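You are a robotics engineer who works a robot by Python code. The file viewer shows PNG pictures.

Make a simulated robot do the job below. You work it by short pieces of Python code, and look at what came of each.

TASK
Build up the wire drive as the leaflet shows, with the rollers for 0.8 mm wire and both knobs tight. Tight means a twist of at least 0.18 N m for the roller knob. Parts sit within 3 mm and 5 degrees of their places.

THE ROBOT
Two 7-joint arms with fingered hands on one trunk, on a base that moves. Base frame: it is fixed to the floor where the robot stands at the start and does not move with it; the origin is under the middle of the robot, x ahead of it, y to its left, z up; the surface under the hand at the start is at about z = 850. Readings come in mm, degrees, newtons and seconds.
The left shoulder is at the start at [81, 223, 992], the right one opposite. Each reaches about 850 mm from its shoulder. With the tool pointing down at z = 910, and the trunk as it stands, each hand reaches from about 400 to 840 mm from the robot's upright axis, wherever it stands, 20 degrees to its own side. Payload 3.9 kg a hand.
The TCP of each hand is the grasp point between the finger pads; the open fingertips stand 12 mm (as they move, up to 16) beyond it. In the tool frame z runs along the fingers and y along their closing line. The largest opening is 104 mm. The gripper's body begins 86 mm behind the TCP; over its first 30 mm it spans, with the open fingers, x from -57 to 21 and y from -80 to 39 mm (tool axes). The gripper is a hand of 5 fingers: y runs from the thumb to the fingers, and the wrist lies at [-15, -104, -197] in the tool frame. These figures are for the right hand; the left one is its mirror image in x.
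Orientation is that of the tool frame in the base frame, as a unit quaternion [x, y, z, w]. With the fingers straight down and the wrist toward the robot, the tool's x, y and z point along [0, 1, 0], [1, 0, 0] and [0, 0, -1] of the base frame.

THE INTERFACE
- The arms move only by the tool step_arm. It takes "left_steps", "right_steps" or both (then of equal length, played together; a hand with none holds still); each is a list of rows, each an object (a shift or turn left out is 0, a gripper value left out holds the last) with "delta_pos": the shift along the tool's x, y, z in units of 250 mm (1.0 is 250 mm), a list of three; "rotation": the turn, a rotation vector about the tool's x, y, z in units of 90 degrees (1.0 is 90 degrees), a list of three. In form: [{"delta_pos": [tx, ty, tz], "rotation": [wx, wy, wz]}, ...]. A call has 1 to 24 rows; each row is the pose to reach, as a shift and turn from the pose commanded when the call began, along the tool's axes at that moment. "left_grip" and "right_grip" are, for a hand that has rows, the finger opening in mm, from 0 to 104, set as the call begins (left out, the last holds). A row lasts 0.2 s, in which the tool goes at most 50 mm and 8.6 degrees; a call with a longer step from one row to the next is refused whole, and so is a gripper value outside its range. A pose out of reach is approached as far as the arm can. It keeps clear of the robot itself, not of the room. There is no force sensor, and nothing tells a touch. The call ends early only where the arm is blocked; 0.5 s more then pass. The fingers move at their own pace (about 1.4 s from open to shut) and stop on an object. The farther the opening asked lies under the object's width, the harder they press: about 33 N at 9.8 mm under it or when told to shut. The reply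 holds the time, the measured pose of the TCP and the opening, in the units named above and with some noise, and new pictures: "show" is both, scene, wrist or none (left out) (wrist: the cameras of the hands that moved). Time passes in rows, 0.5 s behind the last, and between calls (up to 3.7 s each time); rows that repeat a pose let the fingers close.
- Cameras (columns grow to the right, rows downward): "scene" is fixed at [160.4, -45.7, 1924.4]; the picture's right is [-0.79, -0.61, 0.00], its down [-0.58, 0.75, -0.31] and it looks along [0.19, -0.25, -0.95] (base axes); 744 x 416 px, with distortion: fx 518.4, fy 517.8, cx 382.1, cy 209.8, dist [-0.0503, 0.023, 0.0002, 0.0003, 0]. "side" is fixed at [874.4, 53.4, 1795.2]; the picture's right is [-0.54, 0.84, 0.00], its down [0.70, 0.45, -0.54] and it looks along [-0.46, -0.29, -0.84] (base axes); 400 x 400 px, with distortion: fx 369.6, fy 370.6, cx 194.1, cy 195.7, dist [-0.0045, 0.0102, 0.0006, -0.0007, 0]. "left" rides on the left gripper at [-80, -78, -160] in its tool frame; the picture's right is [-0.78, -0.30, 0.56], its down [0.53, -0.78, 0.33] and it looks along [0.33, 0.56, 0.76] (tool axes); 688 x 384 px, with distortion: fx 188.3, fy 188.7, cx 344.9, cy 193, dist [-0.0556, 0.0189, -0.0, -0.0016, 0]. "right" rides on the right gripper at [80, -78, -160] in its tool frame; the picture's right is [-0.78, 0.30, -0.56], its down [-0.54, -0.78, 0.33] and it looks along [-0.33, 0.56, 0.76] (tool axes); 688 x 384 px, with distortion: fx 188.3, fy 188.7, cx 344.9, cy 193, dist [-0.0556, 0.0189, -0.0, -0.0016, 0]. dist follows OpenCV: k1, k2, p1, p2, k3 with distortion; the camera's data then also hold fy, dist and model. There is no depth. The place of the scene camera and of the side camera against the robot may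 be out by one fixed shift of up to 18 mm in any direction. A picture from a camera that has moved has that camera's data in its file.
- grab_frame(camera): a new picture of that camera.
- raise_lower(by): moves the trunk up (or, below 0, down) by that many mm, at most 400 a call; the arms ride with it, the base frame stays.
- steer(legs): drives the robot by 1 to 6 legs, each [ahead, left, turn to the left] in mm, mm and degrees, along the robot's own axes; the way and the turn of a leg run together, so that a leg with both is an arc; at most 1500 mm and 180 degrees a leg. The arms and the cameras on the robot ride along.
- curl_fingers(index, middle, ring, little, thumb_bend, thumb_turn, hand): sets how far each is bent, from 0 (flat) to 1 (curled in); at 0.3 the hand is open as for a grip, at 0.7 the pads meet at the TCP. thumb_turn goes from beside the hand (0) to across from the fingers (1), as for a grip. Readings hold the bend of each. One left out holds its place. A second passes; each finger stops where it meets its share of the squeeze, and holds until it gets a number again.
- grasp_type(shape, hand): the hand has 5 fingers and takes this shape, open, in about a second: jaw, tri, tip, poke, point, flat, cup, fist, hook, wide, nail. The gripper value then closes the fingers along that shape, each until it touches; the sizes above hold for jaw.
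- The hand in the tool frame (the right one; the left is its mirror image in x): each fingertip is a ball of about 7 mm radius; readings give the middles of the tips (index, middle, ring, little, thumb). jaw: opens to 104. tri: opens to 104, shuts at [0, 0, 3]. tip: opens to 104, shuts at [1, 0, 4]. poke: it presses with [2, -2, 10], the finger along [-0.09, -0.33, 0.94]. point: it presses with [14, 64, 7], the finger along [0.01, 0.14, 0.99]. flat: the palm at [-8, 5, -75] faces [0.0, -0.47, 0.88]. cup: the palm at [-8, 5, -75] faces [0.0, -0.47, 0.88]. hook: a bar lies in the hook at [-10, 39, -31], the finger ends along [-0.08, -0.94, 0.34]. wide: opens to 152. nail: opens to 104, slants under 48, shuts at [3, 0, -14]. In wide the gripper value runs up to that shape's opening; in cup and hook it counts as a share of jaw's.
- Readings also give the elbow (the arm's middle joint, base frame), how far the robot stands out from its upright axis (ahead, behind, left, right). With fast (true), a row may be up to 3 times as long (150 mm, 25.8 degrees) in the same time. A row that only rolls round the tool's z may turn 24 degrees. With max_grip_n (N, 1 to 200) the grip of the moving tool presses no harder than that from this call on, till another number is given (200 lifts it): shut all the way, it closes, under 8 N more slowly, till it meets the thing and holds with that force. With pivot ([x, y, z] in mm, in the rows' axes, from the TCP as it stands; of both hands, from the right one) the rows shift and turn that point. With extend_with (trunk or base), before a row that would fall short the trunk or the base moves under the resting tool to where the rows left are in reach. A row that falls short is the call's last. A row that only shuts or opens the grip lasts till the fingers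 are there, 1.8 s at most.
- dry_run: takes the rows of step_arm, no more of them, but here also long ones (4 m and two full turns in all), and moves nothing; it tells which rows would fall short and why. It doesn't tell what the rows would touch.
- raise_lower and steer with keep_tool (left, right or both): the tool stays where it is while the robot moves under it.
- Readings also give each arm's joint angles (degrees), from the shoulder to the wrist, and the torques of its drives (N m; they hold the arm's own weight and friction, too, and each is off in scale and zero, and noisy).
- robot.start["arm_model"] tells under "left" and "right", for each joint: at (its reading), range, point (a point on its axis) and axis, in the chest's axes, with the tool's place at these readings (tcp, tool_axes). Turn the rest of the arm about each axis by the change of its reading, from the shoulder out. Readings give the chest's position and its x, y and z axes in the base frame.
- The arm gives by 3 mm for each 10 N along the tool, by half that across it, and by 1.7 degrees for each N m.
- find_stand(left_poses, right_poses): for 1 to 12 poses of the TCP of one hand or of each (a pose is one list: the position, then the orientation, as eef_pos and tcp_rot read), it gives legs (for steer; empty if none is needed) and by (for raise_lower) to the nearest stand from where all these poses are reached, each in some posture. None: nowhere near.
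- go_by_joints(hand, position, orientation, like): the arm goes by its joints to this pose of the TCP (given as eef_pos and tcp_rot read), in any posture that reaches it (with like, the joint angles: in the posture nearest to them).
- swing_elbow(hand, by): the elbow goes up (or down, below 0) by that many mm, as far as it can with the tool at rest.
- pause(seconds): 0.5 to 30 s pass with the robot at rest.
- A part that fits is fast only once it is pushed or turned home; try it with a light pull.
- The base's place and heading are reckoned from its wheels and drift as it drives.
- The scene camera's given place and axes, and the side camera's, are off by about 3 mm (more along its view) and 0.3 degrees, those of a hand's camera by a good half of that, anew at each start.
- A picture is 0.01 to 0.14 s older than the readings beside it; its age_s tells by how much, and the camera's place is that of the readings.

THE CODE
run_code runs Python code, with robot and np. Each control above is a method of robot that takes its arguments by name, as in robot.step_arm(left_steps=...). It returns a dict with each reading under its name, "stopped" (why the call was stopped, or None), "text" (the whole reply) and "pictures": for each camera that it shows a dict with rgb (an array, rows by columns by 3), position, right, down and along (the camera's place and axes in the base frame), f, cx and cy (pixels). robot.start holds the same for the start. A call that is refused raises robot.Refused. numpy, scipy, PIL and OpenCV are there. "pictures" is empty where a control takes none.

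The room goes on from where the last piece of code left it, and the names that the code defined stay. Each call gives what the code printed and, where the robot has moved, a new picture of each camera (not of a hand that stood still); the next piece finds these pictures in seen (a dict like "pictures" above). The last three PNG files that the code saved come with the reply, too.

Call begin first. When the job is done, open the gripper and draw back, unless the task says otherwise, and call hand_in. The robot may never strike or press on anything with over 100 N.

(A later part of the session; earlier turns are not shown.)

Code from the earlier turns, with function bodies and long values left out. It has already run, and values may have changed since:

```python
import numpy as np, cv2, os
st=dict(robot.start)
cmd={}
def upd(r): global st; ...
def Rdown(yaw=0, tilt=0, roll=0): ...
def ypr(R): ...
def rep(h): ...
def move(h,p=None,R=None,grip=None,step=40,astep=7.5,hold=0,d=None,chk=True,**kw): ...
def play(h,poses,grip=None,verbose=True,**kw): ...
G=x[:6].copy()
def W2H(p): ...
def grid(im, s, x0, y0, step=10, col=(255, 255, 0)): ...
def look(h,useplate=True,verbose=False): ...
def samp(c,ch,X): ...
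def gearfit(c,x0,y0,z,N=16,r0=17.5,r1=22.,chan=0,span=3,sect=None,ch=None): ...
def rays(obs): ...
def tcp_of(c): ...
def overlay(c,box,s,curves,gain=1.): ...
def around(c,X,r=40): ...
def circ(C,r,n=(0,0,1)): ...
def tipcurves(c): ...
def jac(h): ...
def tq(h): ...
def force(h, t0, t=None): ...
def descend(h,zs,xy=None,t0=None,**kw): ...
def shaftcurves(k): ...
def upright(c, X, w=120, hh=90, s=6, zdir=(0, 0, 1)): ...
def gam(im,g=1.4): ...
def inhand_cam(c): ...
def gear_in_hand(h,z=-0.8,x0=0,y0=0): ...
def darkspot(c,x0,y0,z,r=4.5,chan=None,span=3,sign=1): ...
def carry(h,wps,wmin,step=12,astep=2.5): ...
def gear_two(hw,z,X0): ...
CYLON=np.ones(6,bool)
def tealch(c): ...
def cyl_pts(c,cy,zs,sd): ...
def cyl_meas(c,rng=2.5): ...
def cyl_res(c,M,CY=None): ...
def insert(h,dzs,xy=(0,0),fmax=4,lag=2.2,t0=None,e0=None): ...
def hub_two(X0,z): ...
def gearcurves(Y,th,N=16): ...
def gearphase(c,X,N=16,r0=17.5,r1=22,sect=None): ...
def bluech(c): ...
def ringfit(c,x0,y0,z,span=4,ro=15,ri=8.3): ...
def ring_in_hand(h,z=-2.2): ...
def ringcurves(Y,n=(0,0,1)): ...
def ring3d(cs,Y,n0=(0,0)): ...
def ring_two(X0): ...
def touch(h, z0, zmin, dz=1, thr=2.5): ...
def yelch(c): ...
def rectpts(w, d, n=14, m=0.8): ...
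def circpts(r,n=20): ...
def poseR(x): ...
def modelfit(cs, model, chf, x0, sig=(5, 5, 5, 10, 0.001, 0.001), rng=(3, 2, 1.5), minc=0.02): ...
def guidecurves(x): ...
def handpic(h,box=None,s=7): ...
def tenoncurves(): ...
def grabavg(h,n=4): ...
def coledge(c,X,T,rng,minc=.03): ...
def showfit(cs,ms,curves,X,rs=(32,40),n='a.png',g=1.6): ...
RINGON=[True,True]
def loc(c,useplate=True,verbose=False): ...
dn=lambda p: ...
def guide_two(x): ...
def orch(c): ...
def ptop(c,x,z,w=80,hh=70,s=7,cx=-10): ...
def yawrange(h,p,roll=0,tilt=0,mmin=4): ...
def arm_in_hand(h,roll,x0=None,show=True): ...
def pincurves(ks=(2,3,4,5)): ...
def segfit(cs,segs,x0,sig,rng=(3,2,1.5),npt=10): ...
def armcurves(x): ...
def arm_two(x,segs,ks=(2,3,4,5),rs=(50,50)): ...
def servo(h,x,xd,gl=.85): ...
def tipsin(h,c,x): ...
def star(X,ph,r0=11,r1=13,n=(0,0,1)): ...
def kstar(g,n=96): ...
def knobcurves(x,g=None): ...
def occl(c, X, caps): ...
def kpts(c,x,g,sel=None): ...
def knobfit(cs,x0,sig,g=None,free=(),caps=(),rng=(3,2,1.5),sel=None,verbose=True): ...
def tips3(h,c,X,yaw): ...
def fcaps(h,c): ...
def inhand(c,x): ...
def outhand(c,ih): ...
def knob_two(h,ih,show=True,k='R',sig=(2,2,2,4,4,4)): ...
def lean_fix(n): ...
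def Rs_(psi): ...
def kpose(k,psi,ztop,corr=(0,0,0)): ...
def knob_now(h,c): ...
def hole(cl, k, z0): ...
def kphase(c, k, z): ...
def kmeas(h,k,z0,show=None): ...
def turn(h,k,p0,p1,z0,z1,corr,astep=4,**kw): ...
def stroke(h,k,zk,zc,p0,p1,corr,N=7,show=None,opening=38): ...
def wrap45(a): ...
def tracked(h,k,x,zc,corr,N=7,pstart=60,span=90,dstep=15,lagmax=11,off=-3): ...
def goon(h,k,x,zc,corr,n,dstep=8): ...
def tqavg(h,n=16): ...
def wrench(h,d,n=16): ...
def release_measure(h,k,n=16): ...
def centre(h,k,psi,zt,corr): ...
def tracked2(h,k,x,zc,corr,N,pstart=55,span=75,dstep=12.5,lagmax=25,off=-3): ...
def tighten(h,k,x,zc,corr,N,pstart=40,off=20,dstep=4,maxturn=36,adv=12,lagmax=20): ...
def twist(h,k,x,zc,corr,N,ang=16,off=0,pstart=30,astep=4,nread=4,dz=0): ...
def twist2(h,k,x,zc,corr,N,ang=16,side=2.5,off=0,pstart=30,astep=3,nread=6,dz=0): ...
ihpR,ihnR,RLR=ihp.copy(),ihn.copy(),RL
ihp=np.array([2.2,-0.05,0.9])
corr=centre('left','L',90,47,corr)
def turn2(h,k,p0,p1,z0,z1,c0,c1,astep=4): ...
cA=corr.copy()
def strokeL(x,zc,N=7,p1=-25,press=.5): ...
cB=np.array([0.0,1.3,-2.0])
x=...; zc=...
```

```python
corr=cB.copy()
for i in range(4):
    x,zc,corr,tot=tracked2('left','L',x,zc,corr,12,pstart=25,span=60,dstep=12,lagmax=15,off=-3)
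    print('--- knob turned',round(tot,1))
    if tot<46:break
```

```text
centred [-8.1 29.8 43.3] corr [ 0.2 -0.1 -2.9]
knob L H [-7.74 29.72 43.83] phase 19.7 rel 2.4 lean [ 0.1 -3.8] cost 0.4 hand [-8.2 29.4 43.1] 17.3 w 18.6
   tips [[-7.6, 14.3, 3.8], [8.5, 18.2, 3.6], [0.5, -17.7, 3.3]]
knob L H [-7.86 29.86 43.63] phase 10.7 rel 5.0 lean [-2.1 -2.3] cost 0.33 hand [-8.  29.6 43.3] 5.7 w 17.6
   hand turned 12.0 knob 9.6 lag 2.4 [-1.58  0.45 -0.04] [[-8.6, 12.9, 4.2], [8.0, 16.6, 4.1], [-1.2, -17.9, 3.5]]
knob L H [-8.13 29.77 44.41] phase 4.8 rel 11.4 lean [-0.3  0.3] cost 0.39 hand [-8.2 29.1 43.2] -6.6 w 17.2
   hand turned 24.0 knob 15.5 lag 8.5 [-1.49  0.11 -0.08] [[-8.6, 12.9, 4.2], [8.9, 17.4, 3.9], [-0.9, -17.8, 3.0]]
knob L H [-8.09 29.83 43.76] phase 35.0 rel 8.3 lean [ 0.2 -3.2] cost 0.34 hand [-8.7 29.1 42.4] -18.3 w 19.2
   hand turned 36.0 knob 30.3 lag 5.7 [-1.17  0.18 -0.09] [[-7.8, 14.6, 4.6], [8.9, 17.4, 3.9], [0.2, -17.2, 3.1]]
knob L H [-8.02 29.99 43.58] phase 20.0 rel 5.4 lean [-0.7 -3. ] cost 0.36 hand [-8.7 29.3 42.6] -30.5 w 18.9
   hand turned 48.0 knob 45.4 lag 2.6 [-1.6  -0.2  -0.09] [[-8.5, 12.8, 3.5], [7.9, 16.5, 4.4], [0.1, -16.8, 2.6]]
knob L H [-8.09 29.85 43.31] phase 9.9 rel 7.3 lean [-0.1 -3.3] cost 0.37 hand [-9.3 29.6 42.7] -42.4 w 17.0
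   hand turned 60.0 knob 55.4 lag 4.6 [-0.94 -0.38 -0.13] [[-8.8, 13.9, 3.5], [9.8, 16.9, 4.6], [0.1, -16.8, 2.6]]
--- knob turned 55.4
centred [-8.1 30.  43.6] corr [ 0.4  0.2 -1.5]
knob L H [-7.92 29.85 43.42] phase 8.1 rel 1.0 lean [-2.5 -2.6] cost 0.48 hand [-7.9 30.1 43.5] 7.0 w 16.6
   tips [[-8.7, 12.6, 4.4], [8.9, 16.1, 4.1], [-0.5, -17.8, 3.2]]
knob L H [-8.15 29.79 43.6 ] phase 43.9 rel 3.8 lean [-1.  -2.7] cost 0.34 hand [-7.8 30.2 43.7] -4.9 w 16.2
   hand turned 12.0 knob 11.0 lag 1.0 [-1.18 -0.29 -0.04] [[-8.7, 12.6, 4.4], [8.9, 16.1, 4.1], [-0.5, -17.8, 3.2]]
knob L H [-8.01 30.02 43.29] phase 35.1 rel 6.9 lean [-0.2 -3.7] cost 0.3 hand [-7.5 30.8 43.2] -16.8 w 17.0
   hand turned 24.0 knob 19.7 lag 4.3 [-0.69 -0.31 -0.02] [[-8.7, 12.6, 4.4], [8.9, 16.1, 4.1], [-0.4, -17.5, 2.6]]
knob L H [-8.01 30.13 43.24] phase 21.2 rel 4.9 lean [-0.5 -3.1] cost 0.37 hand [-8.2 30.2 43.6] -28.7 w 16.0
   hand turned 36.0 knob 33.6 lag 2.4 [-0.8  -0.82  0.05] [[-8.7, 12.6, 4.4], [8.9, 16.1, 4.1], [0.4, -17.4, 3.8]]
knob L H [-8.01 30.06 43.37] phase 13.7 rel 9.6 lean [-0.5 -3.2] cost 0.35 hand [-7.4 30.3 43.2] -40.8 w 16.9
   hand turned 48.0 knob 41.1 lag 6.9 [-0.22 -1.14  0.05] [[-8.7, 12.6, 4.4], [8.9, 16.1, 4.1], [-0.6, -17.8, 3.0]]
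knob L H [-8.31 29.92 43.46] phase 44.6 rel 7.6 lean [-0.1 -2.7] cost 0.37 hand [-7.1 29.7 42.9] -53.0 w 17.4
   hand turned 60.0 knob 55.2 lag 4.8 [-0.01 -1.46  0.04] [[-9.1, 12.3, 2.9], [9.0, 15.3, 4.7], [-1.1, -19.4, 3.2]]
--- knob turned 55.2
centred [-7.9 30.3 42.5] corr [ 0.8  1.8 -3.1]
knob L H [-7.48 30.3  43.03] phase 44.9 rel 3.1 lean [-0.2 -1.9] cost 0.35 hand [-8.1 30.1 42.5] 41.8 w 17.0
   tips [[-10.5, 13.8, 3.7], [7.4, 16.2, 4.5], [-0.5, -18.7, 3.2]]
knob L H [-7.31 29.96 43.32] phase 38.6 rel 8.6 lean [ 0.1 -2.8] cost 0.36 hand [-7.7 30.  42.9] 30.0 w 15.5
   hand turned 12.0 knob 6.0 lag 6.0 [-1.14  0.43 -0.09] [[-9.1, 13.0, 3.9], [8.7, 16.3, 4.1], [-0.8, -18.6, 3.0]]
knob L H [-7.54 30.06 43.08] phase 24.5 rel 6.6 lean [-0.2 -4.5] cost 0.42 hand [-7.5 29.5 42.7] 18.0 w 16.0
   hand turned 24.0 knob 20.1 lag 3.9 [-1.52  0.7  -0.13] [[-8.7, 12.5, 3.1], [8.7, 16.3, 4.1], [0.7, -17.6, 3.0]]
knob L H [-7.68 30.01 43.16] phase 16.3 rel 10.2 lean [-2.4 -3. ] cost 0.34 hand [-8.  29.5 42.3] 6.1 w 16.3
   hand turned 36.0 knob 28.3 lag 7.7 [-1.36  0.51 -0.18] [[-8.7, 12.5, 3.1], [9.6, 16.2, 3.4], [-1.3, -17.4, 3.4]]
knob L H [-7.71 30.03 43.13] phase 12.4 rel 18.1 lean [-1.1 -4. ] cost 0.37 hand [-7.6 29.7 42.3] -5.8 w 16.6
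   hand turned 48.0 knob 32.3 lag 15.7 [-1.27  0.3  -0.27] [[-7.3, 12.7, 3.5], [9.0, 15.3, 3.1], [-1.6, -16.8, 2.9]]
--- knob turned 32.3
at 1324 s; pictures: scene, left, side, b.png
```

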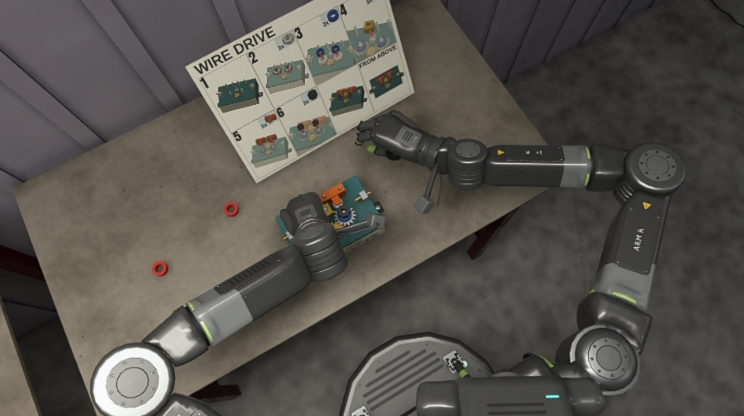

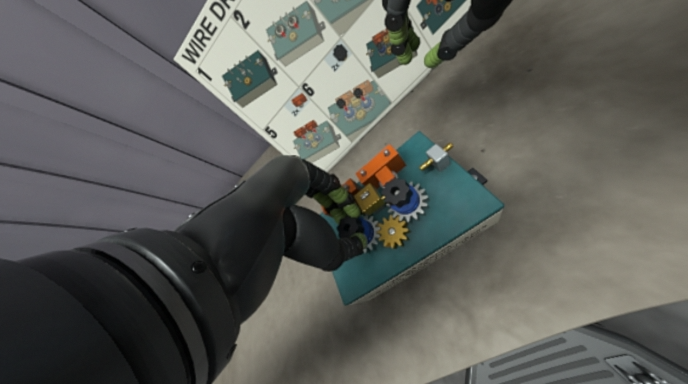

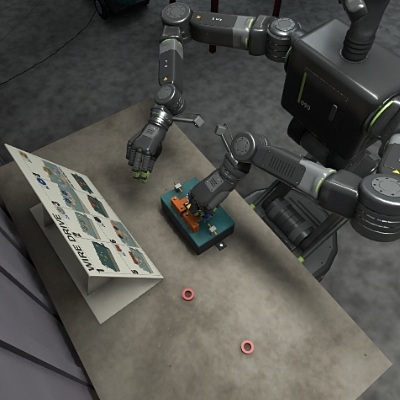

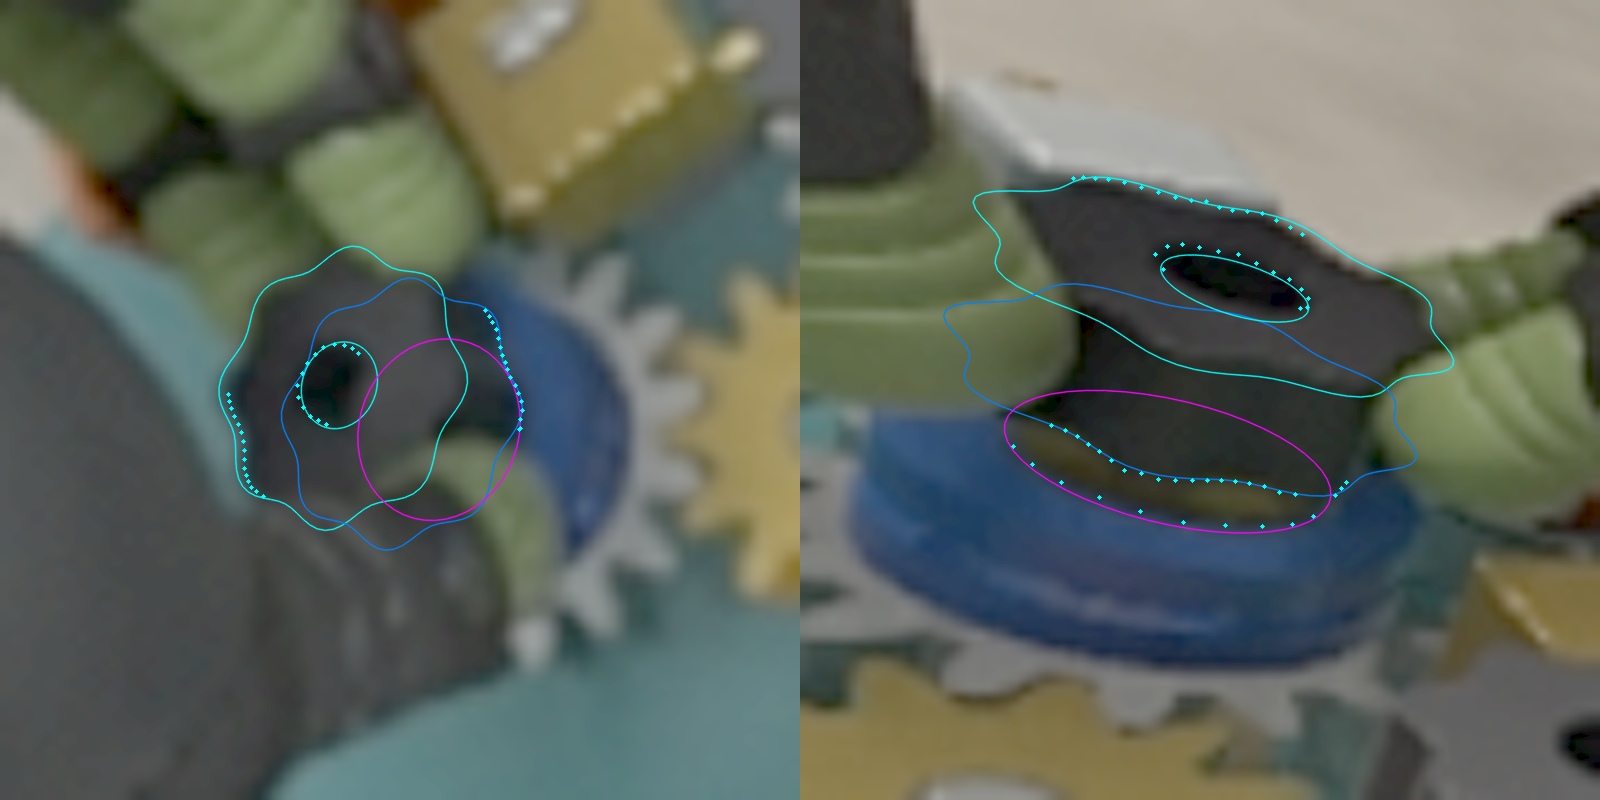

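```python
x,w,c=release_measure('left','L',16)
x,zc,corr,M=twist2('left','L',x,zc,corr,18,16,1.0,off=2,pstart=0,nread=14)
```

```text
dtau [ 0.23  0.86 -0.67 -0.65 -0.59  0.32 -0.16] 
 F [ 1.9  1.7 -1. ] M [-0.06 -0.28 -0.17] sd 0.032  free M [-0.16 -0.41 -0.2 ]
knob L H [-7.93 29.97 43.2 ] phase 17.4 rel -21.7 lean [ 0.3 -3.3] cost 0.38 hand [-7.3 30.  42.3] -6.0 w 38.7
centred [-7.9 30.1 43.9] corr [ 0.4  2.4 -1.6]
   shut 17.7 [[-8.3, 12.7, 2.9], [9.3, 17.6, 4.3], [0.7, -16.9, 3.1]]
   twisted 17.8 [[-7.7, 14.0, 3.5], [9.0, 14.3, 3.1], [-3.0, -16.4, 3.4]]
knob L H [-7.63 30.07 43.14] phase 10.9 rel 7.0 lean [-2.2 -3.1] cost 0.38 hand [-8.2 28.7 43.3] 3.9 w 16.9
   j7 over time [-0.06, -0.05, -0.07, -0.13, -0.14, -0.16, -0.16, -0.21, -0.2, -0.19, -0.2, -0.21, -0.21, -0.19]
dtau [ 0.29  0.74 -0.67 -0.5  -0.41  0.42 -0.16] 
 F [ 1.4  1.9 -0.4] M [ 0.03 -0.16 -0.13] sd 0.034  free M [ 0.02 -0.22 -0.13]
knob L H [-7.95 29.88 43.4 ] phase 15.8 rel 12.2 lean [ 0.1 -2.8] cost 0.36 hand [-7.7 29.7 43.5] 3.6 w 41.2
==> knob advanced 1.5 wind-up 5.0 twist about the shaft 0.13
at 1365 s; pictures: scene, left, side, a.png, b.png
```

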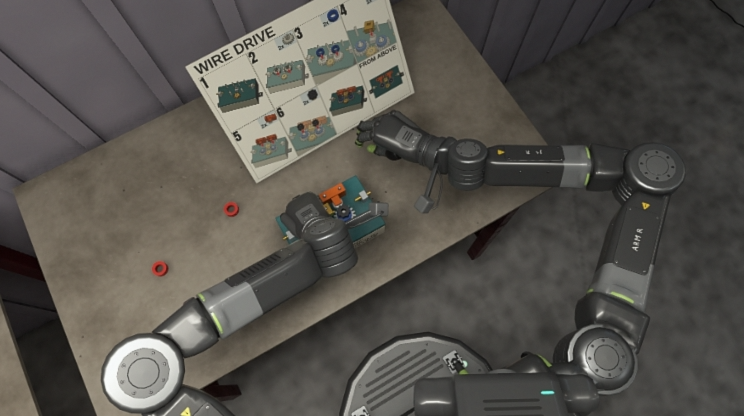

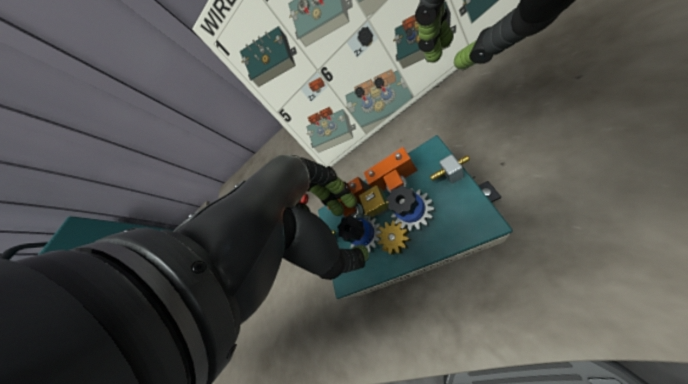

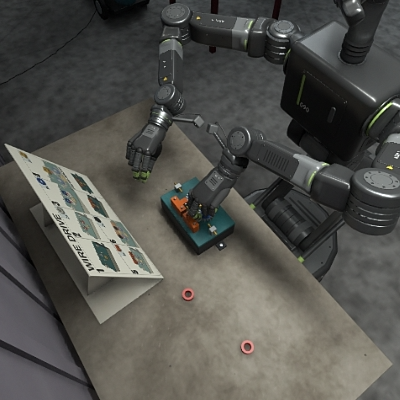

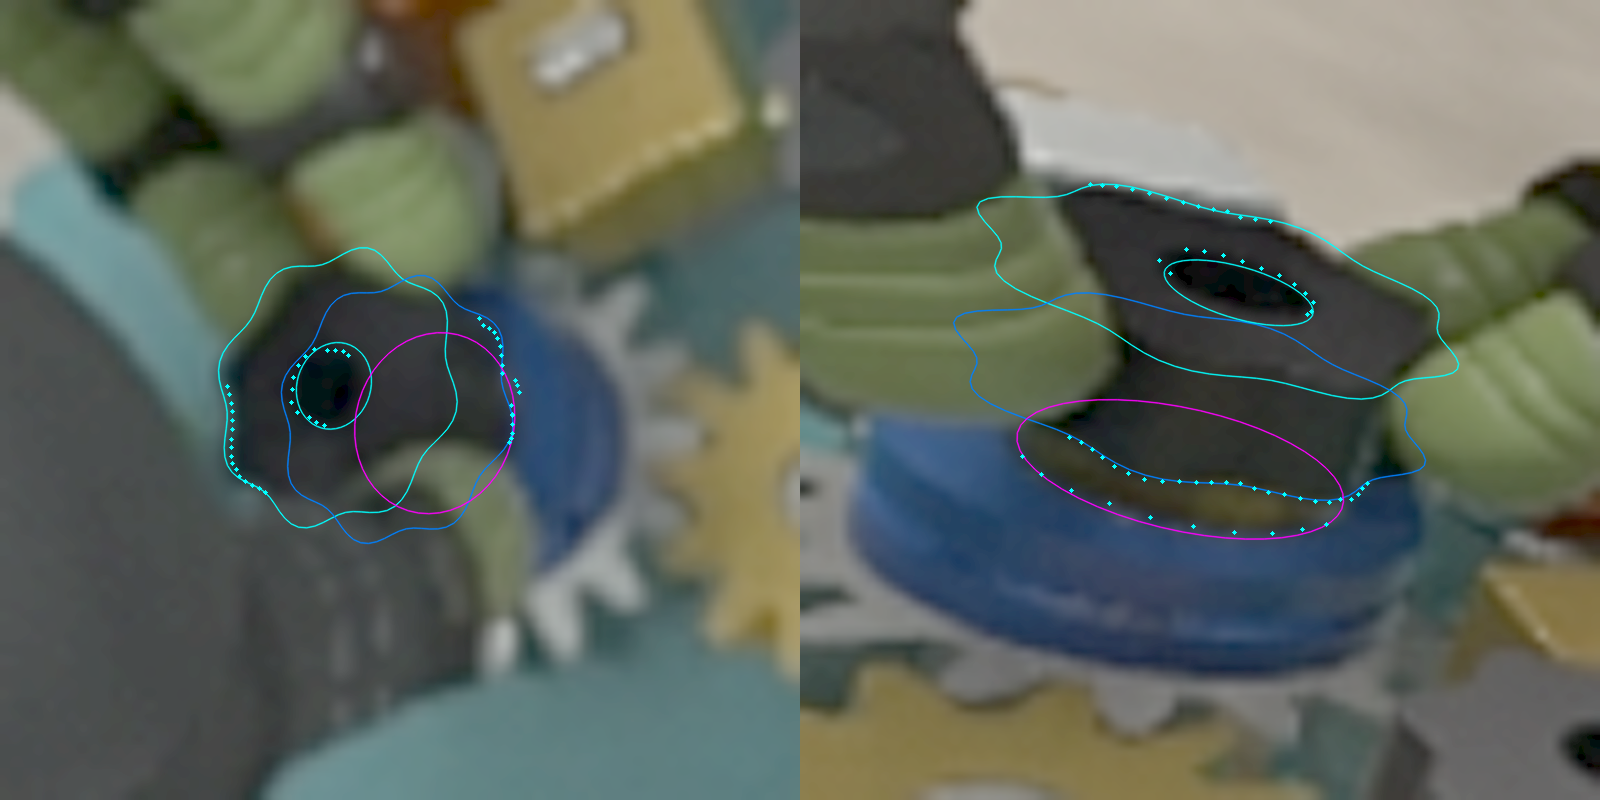

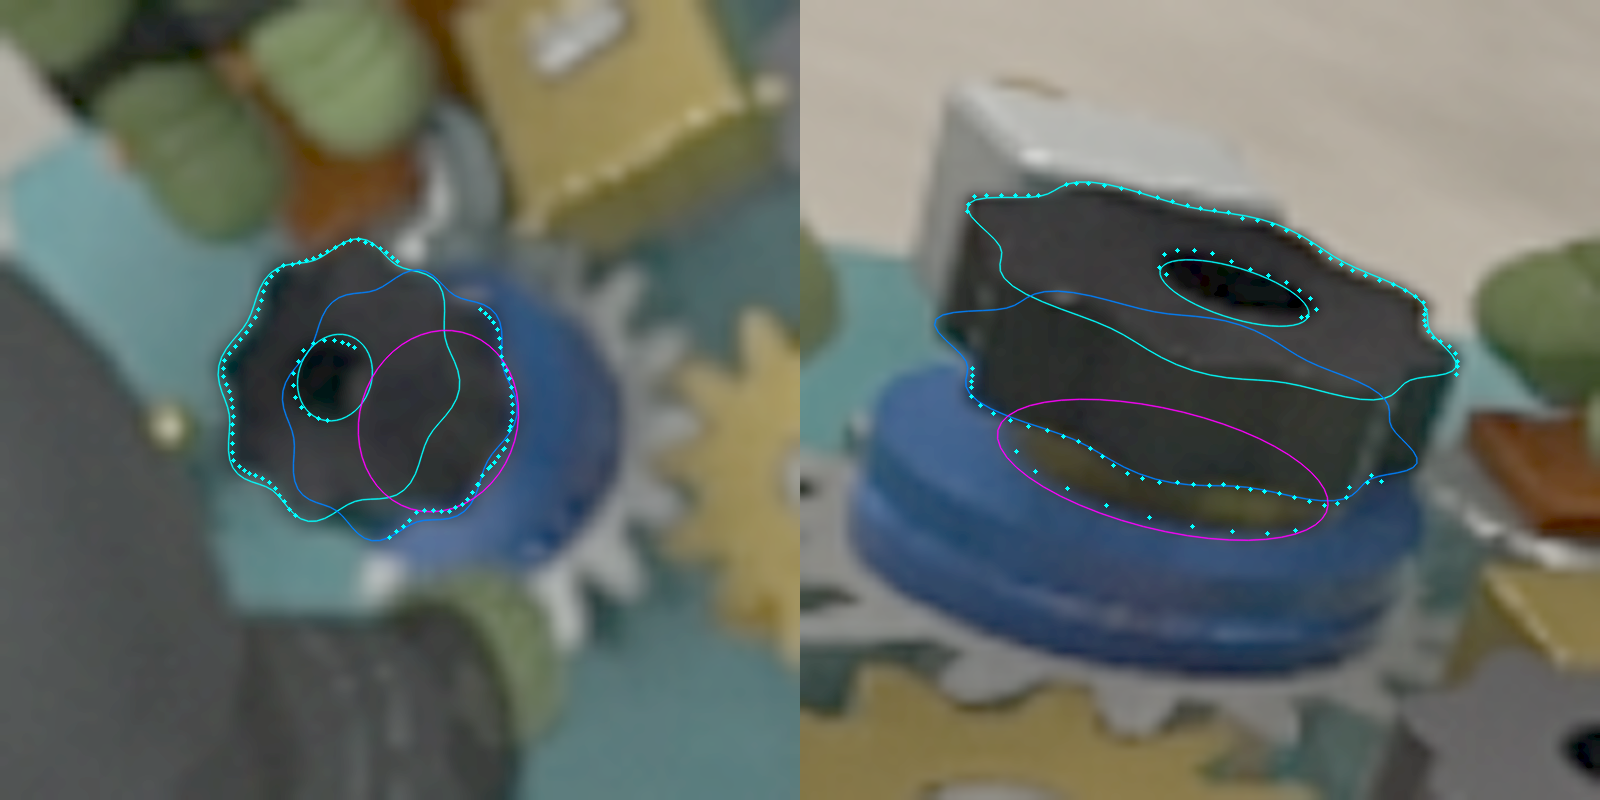

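```python
for i in range(2):
    x,zc,corr,M=twist2('left','L',x,zc,corr,24,19,2.5,off=2,pstart=-2,nread=16)
    if M>.27:break
```

```text
centred [-7.8 30.7 43.2] corr [ 0.4  2.4 -1.6]
   shut 16.8 [[-8.4, 12.5, 3.9], [9.1, 15.6, 3.3], [-0.5, -18.4, 3.8]]
   twisted 15.9 [[-7.2, 12.4, 4.0], [8.8, 14.6, 2.9], [-3.6, -17.6, 2.6]]
knob L H [-8.   30.01 44.07] phase 25.1 rel -19.1 lean [-1.2 -0.1] cost 0.32 hand [-8. 27. 43.] -0.8 w 14.8
   j7 over time [-0.02, 0.01, -0.05, -0.05, -0.06, -0.08, -0.08, -0.14, -0.11, -0.08, -0.1, -0.12, -0.12, -0.1, -0.11, -0.14]
dtau [ 0.39 -0.03  0.54 -0.73 -0.85 -0.25 -0.08] 
 F [ 2.9 -1.3 -0.2] M [ 0.03 -0.26 -0.18] sd 0.034  free M [ 0.01 -0.36 -0.17]
knob L H [-7.87 30.03 43.2 ] phase 14.4 rel 15.5 lean [-0.2 -2.7] cost 0.34 hand [-6.8 28.2 43.2] -1.1 w 41.1
==> knob advanced 1.4 wind-up -10.7 twist about the shaft 0.16
centred [-7.5 30.3 43.4] corr [ 0.4  2.4 -1.6]
   shut 16.2 [[-9.4, 11.7, 4.7], [10.4, 14.4, 3.9], [-1.1, -16.6, 2.4]]
   twisted 15.4 [[-8.9, 11.0, 2.7], [8.3, 15.5, 4.3], [-3.0, -16.6, 1.6]]
knob L H [-8.17 29.73 44.03] phase 19.7 rel 21.8 lean [-0.7 -0.1] cost 0.34 hand [-7.7 28.  43.4] -2.0 w 15.3
   j7 over time [-0.03, -0.01, -0.03, -0.04, -0.04, -0.1, -0.05, -0.05, -0.06, -0.13, -0.13, -0.14, -0.16, -0.17, -0.17, -0.12]
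dtau [ 0.93  0.36  1.22 -0.39 -0.58 -0.04 -0.09] 
 F [ 0.6 -0.1  2.5] M [ 0.03 -0.15 -0.13] sd 0.033  free M [ 0.02 -0.21 -0.12]
knob L H [-7.85 30.09 43.17] phase 12.7 rel 15.2 lean [-0.3 -2.9] cost 0.37 hand [-7.6 28.7 43.1] -2.5 w 39.4
==> knob advanced 1.7 wind-up -7.0 twist about the shaft 0.13
at 1412 s; pictures: scene, left, side, a.png, b.png
```

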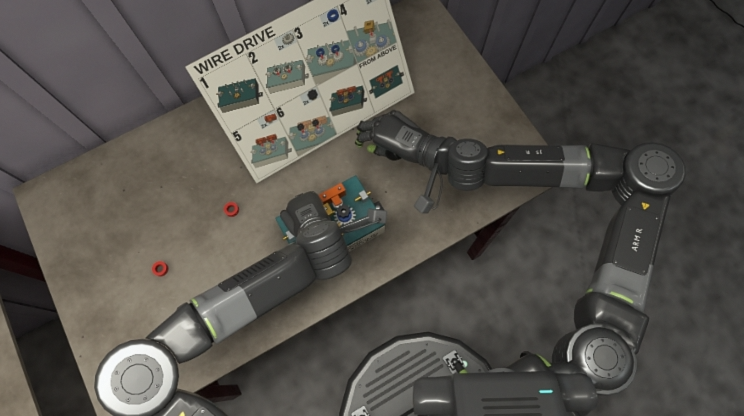

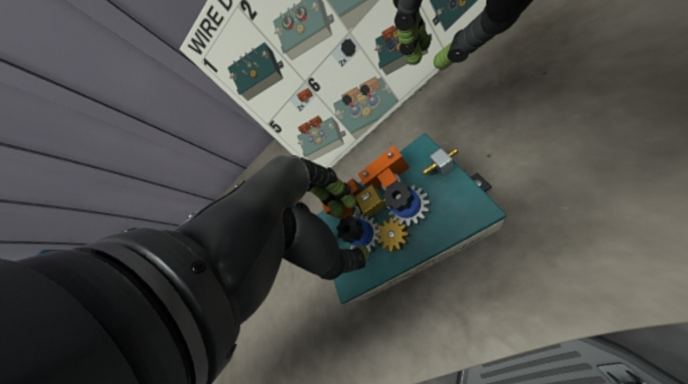

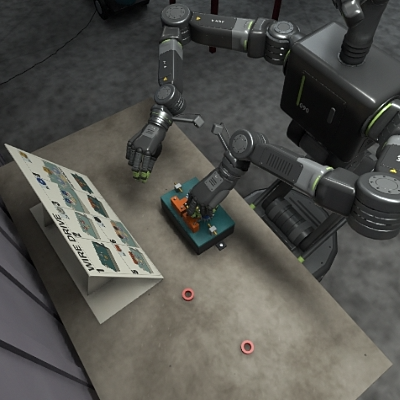

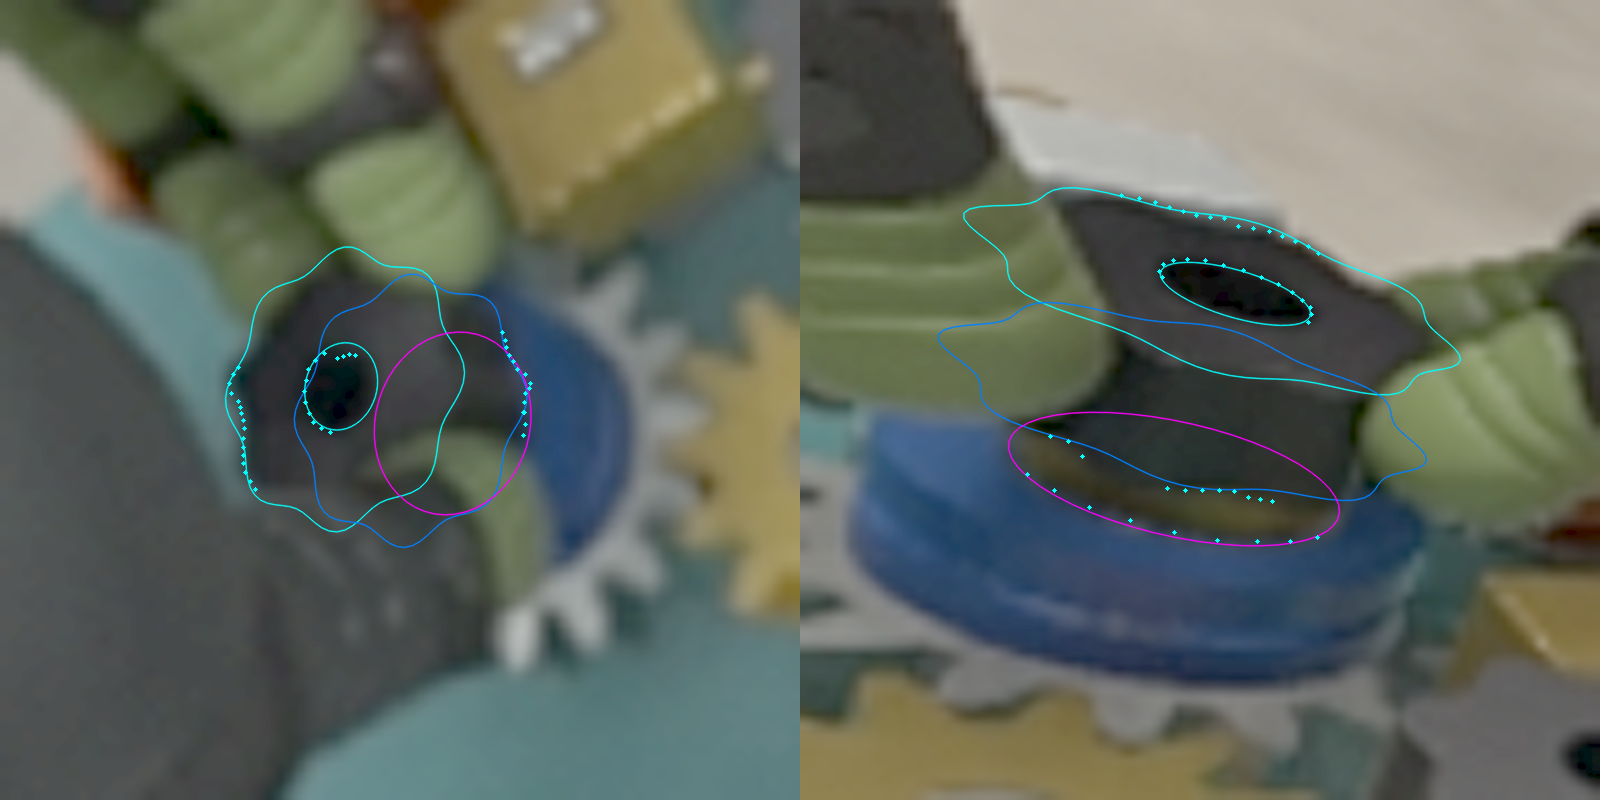

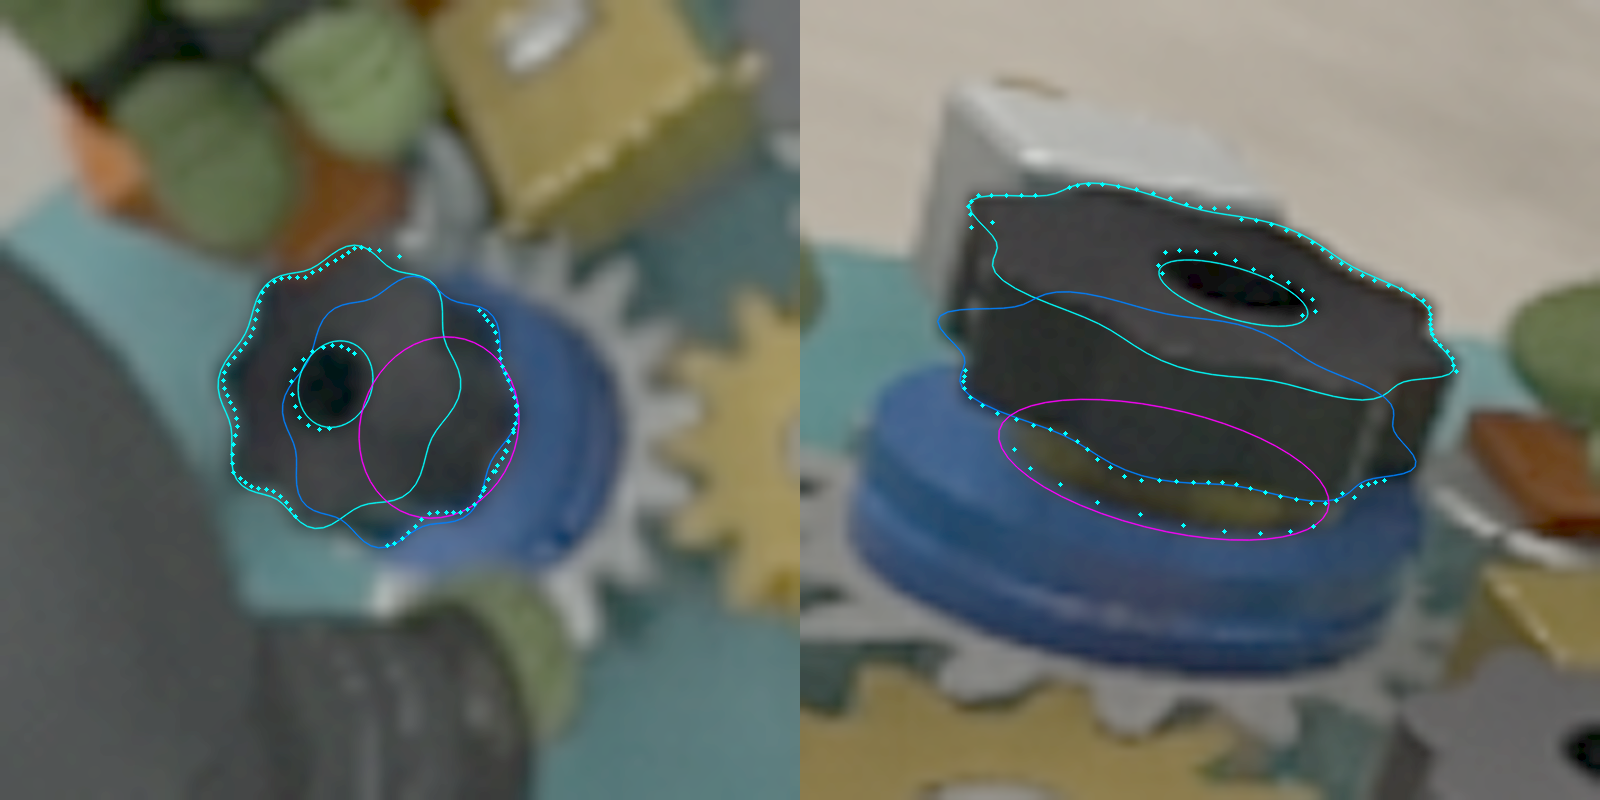

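```python
CYLON[0]=False;RINGON[0]=False
move('left',d=(0,0,55),step=12)
move('left',(545,150,1005),Rdown(-25,20))
move('left',(575,170,975),Rdown(-30,35),grip=10,step=20)
r=upd(robot.swing_elbow(hand='left',by=-60));rep('left')
ihpL=ihp.copy();ihp,ihn,RL=ihpR.copy(),ihnR.copy(),RLR
corr=np.array([1.2,0.2,1.8])
move('right',(530,-50,1010),Rdown(25,12))
move('right',*kpose('L',15,95,corr),grip=40)
move('right',*kpose('L',15,58,corr),step=10)
corr=centre('right','L',15,58,corr)
move('right',*kpose('L',15,43,corr),step=4);zc=43
x,c,cl=kmeas('right','L',43.1,'a.png')
```

```text
left t 1413.3 pos [ 481.32   29.7  1006.4 ] ytr [-2.45  0.12  0.19] err [-1.63 -0.26  0.93] [ 0.19 -0.13  0.16] w 39.4 q [ 120.   23. -104.  110. -107.   75.  -92.] stop None
left t 1415.2 pos [ 545.54  151.15 1005.7 ] ytr [-24.77  20.57   0.08] err [0.54 1.15 0.7 ] [-0.17 -0.56  0.23] w 39.4 q [ 113.   54. -109.  116. -129.   41. -120.] stop None
left t 1416.3 pos [574.67 169.47 978.  ] ytr [-30.04  35.37  -0.14] err [-0.33 -0.53  3.  ] [-0.3  -0.25 -0.04] w 11.1 q [  94.   60.  -99.  112. -160.   23. -109.] stop None
left t 1417.6 pos [574.59 169.12 978.1 ] ytr [-29.86  35.32  -0.04] err [-0.41 -0.88  3.1 ] [-0.2  -0.26  0.15] w 8.0 q [  74.   60.  -73.  113. -144.   29. -133.] stop None
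right t 1419.0 pos [ 527.81  -51.76 1008.8 ] ytr [24.78 12.11  0.31] err [-2.19 -1.76 -1.2 ] [ 0.32  0.03 -0.22] w 7.7 q [ 110.   39. -100.  113.   59.  -56.   63.] stop None
right t 1420.2 pos [ 483.67   32.93 1004.2 ] ytr [15.24 -0.1   1.62] err [-0.39 -0.75 -0.13] [0.09 0.13 0.24] w 37.7 q [113.  21. -97. 106.  71. -72.  77.] stop None
right t 1421.6 pos [482.49  33.96 965.4 ] ytr [15.24 -0.1   1.62] err [-1.57  0.28 -1.93] [0.09 0.13 0.24] w 37.7 q [ 109.   20. -100.  107.   65.  -70.   80.] stop None
centred [-7.3 29.7 57.9] corr [1.1 0.4 2.2]
right t 1423.9 pos [484.03  34.16 953.2 ] ytr [15.24 -0.1   1.62] err [0.09 0.28 0.45] [0.09 0.13 0.24] w 37.7 q [ 108.   20. -101.  107.   63.  -69.   81.] stop None
knob L H [-7.31 29.83 42.21] phase 11.3 rel -3.9 lean [-1.1  2.7] cost 0.32 hand [-8.1 31.  43.8] 15.2 w 37.7
at 1424 s; pictures: scene, right, left, side, a.png
```

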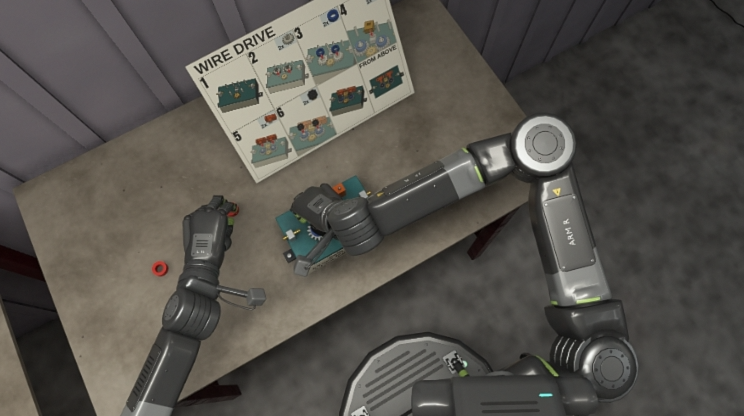

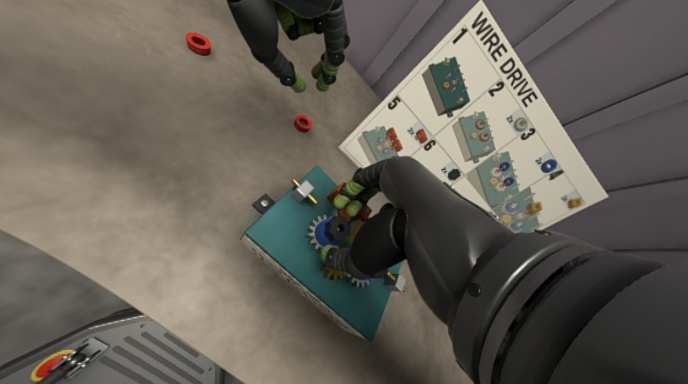

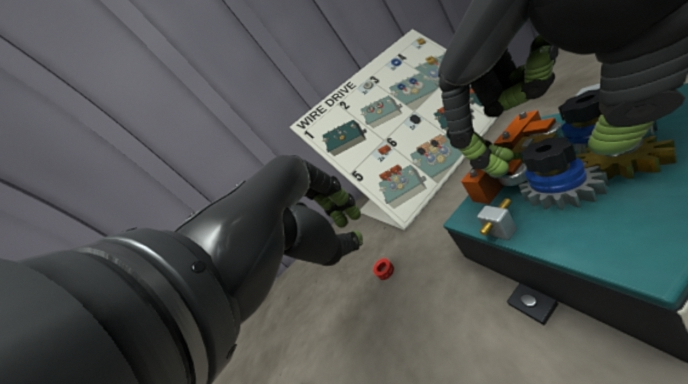

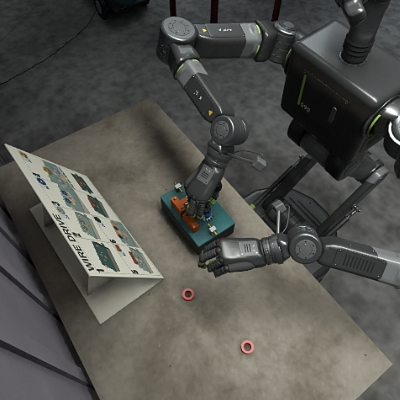

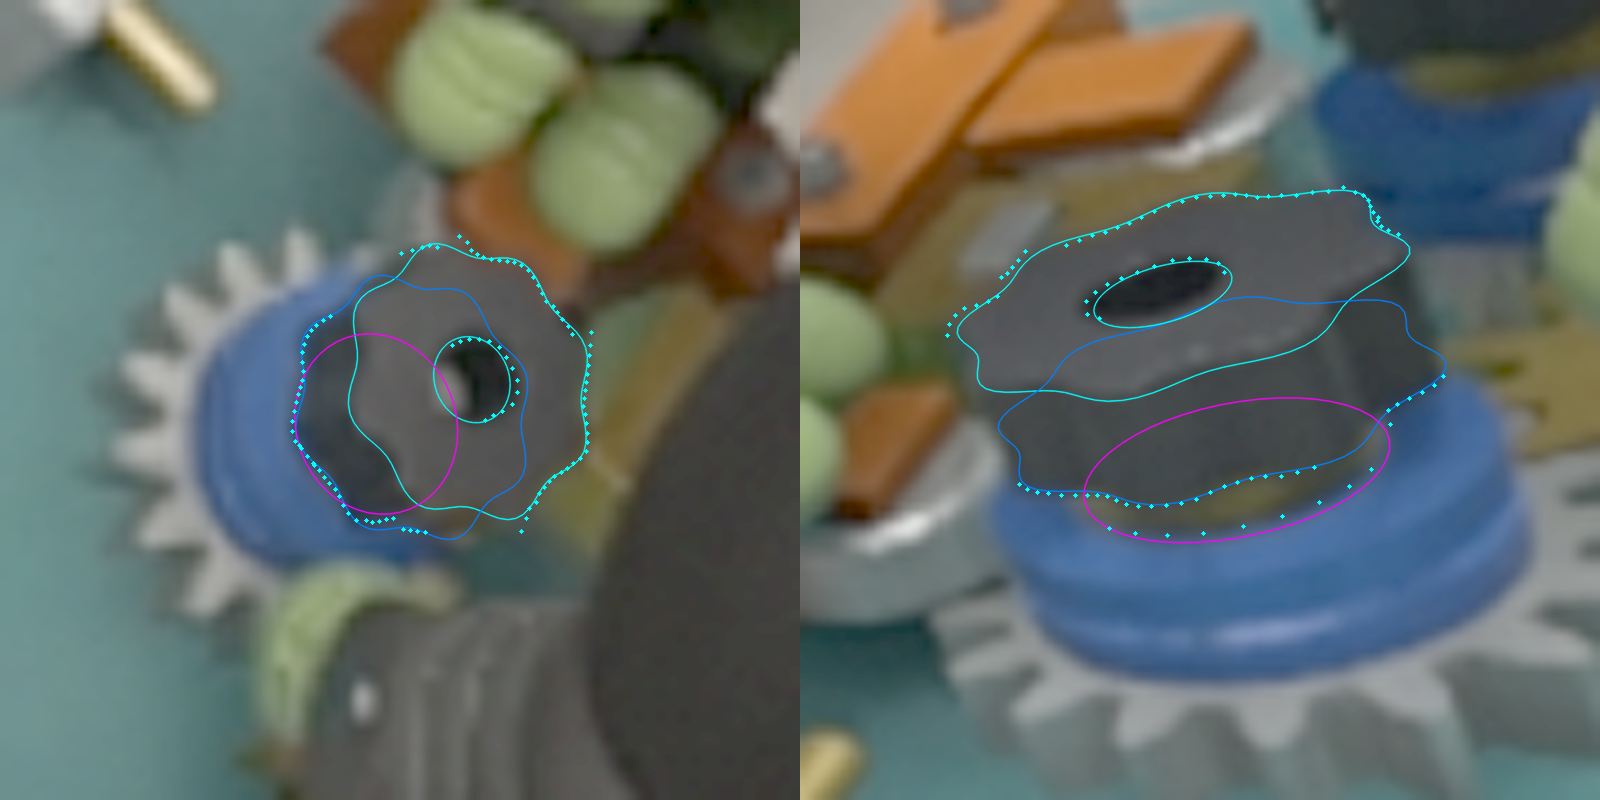

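```python
r=upd(robot.swing_elbow(hand='right',by=-40))
x[2]=G[2]+42.9
x,zc,corr,M=twist2('right','L',x,zc,corr,24,19,2.0,off=2,nread=16)
```

```text
centred [-8.4 30.  43.1] corr [1.3 0.1 2.1]
   shut 15.1 [[9.0, 14.3, 3.6], [-10.3, 15.0, 3.8], [-1.0, -16.5, 3.1]]
   twisted 14.3 [[8.7, 12.5, 3.0], [-8.9, 14.8, 3.3], [-4.5, -17.8, 2.0]]
knob L H [-7.25 29.7  42.19] phase 10.7 rel 16.2 lean [-2.1  2.5] cost 0.3 hand [-8.5 26.7 43.5] -5.5 w 14.1
   j7 over time [-0.0, 0.29, 0.28, 0.37, 0.29, 0.35, 0.36, 0.3, 0.34, 0.29, 0.38, 0.42, 0.35, 0.37, 0.31, 0.32]
dtau [ 0.84 -0.46  0.98 -1.15 -0.79  0.65  0.31] 
 F [4.1 3.8 0.4] M [-0.04  0.07 -0.18] sd 0.034  free M [-0.09  0.1  -0.21]
knob L H [-7.59 30.31 42.6 ] phase 10.1 rel 15.5 lean [-1.6  2.1] cost 0.3 hand [-7.6 29.5 44.3] -5.4 w 40.9
==> knob advanced 1.2 wind-up -0.5 twist about the shaft 0.17
at 1449 s; pictures: scene, right, side, a.png, b.png
```

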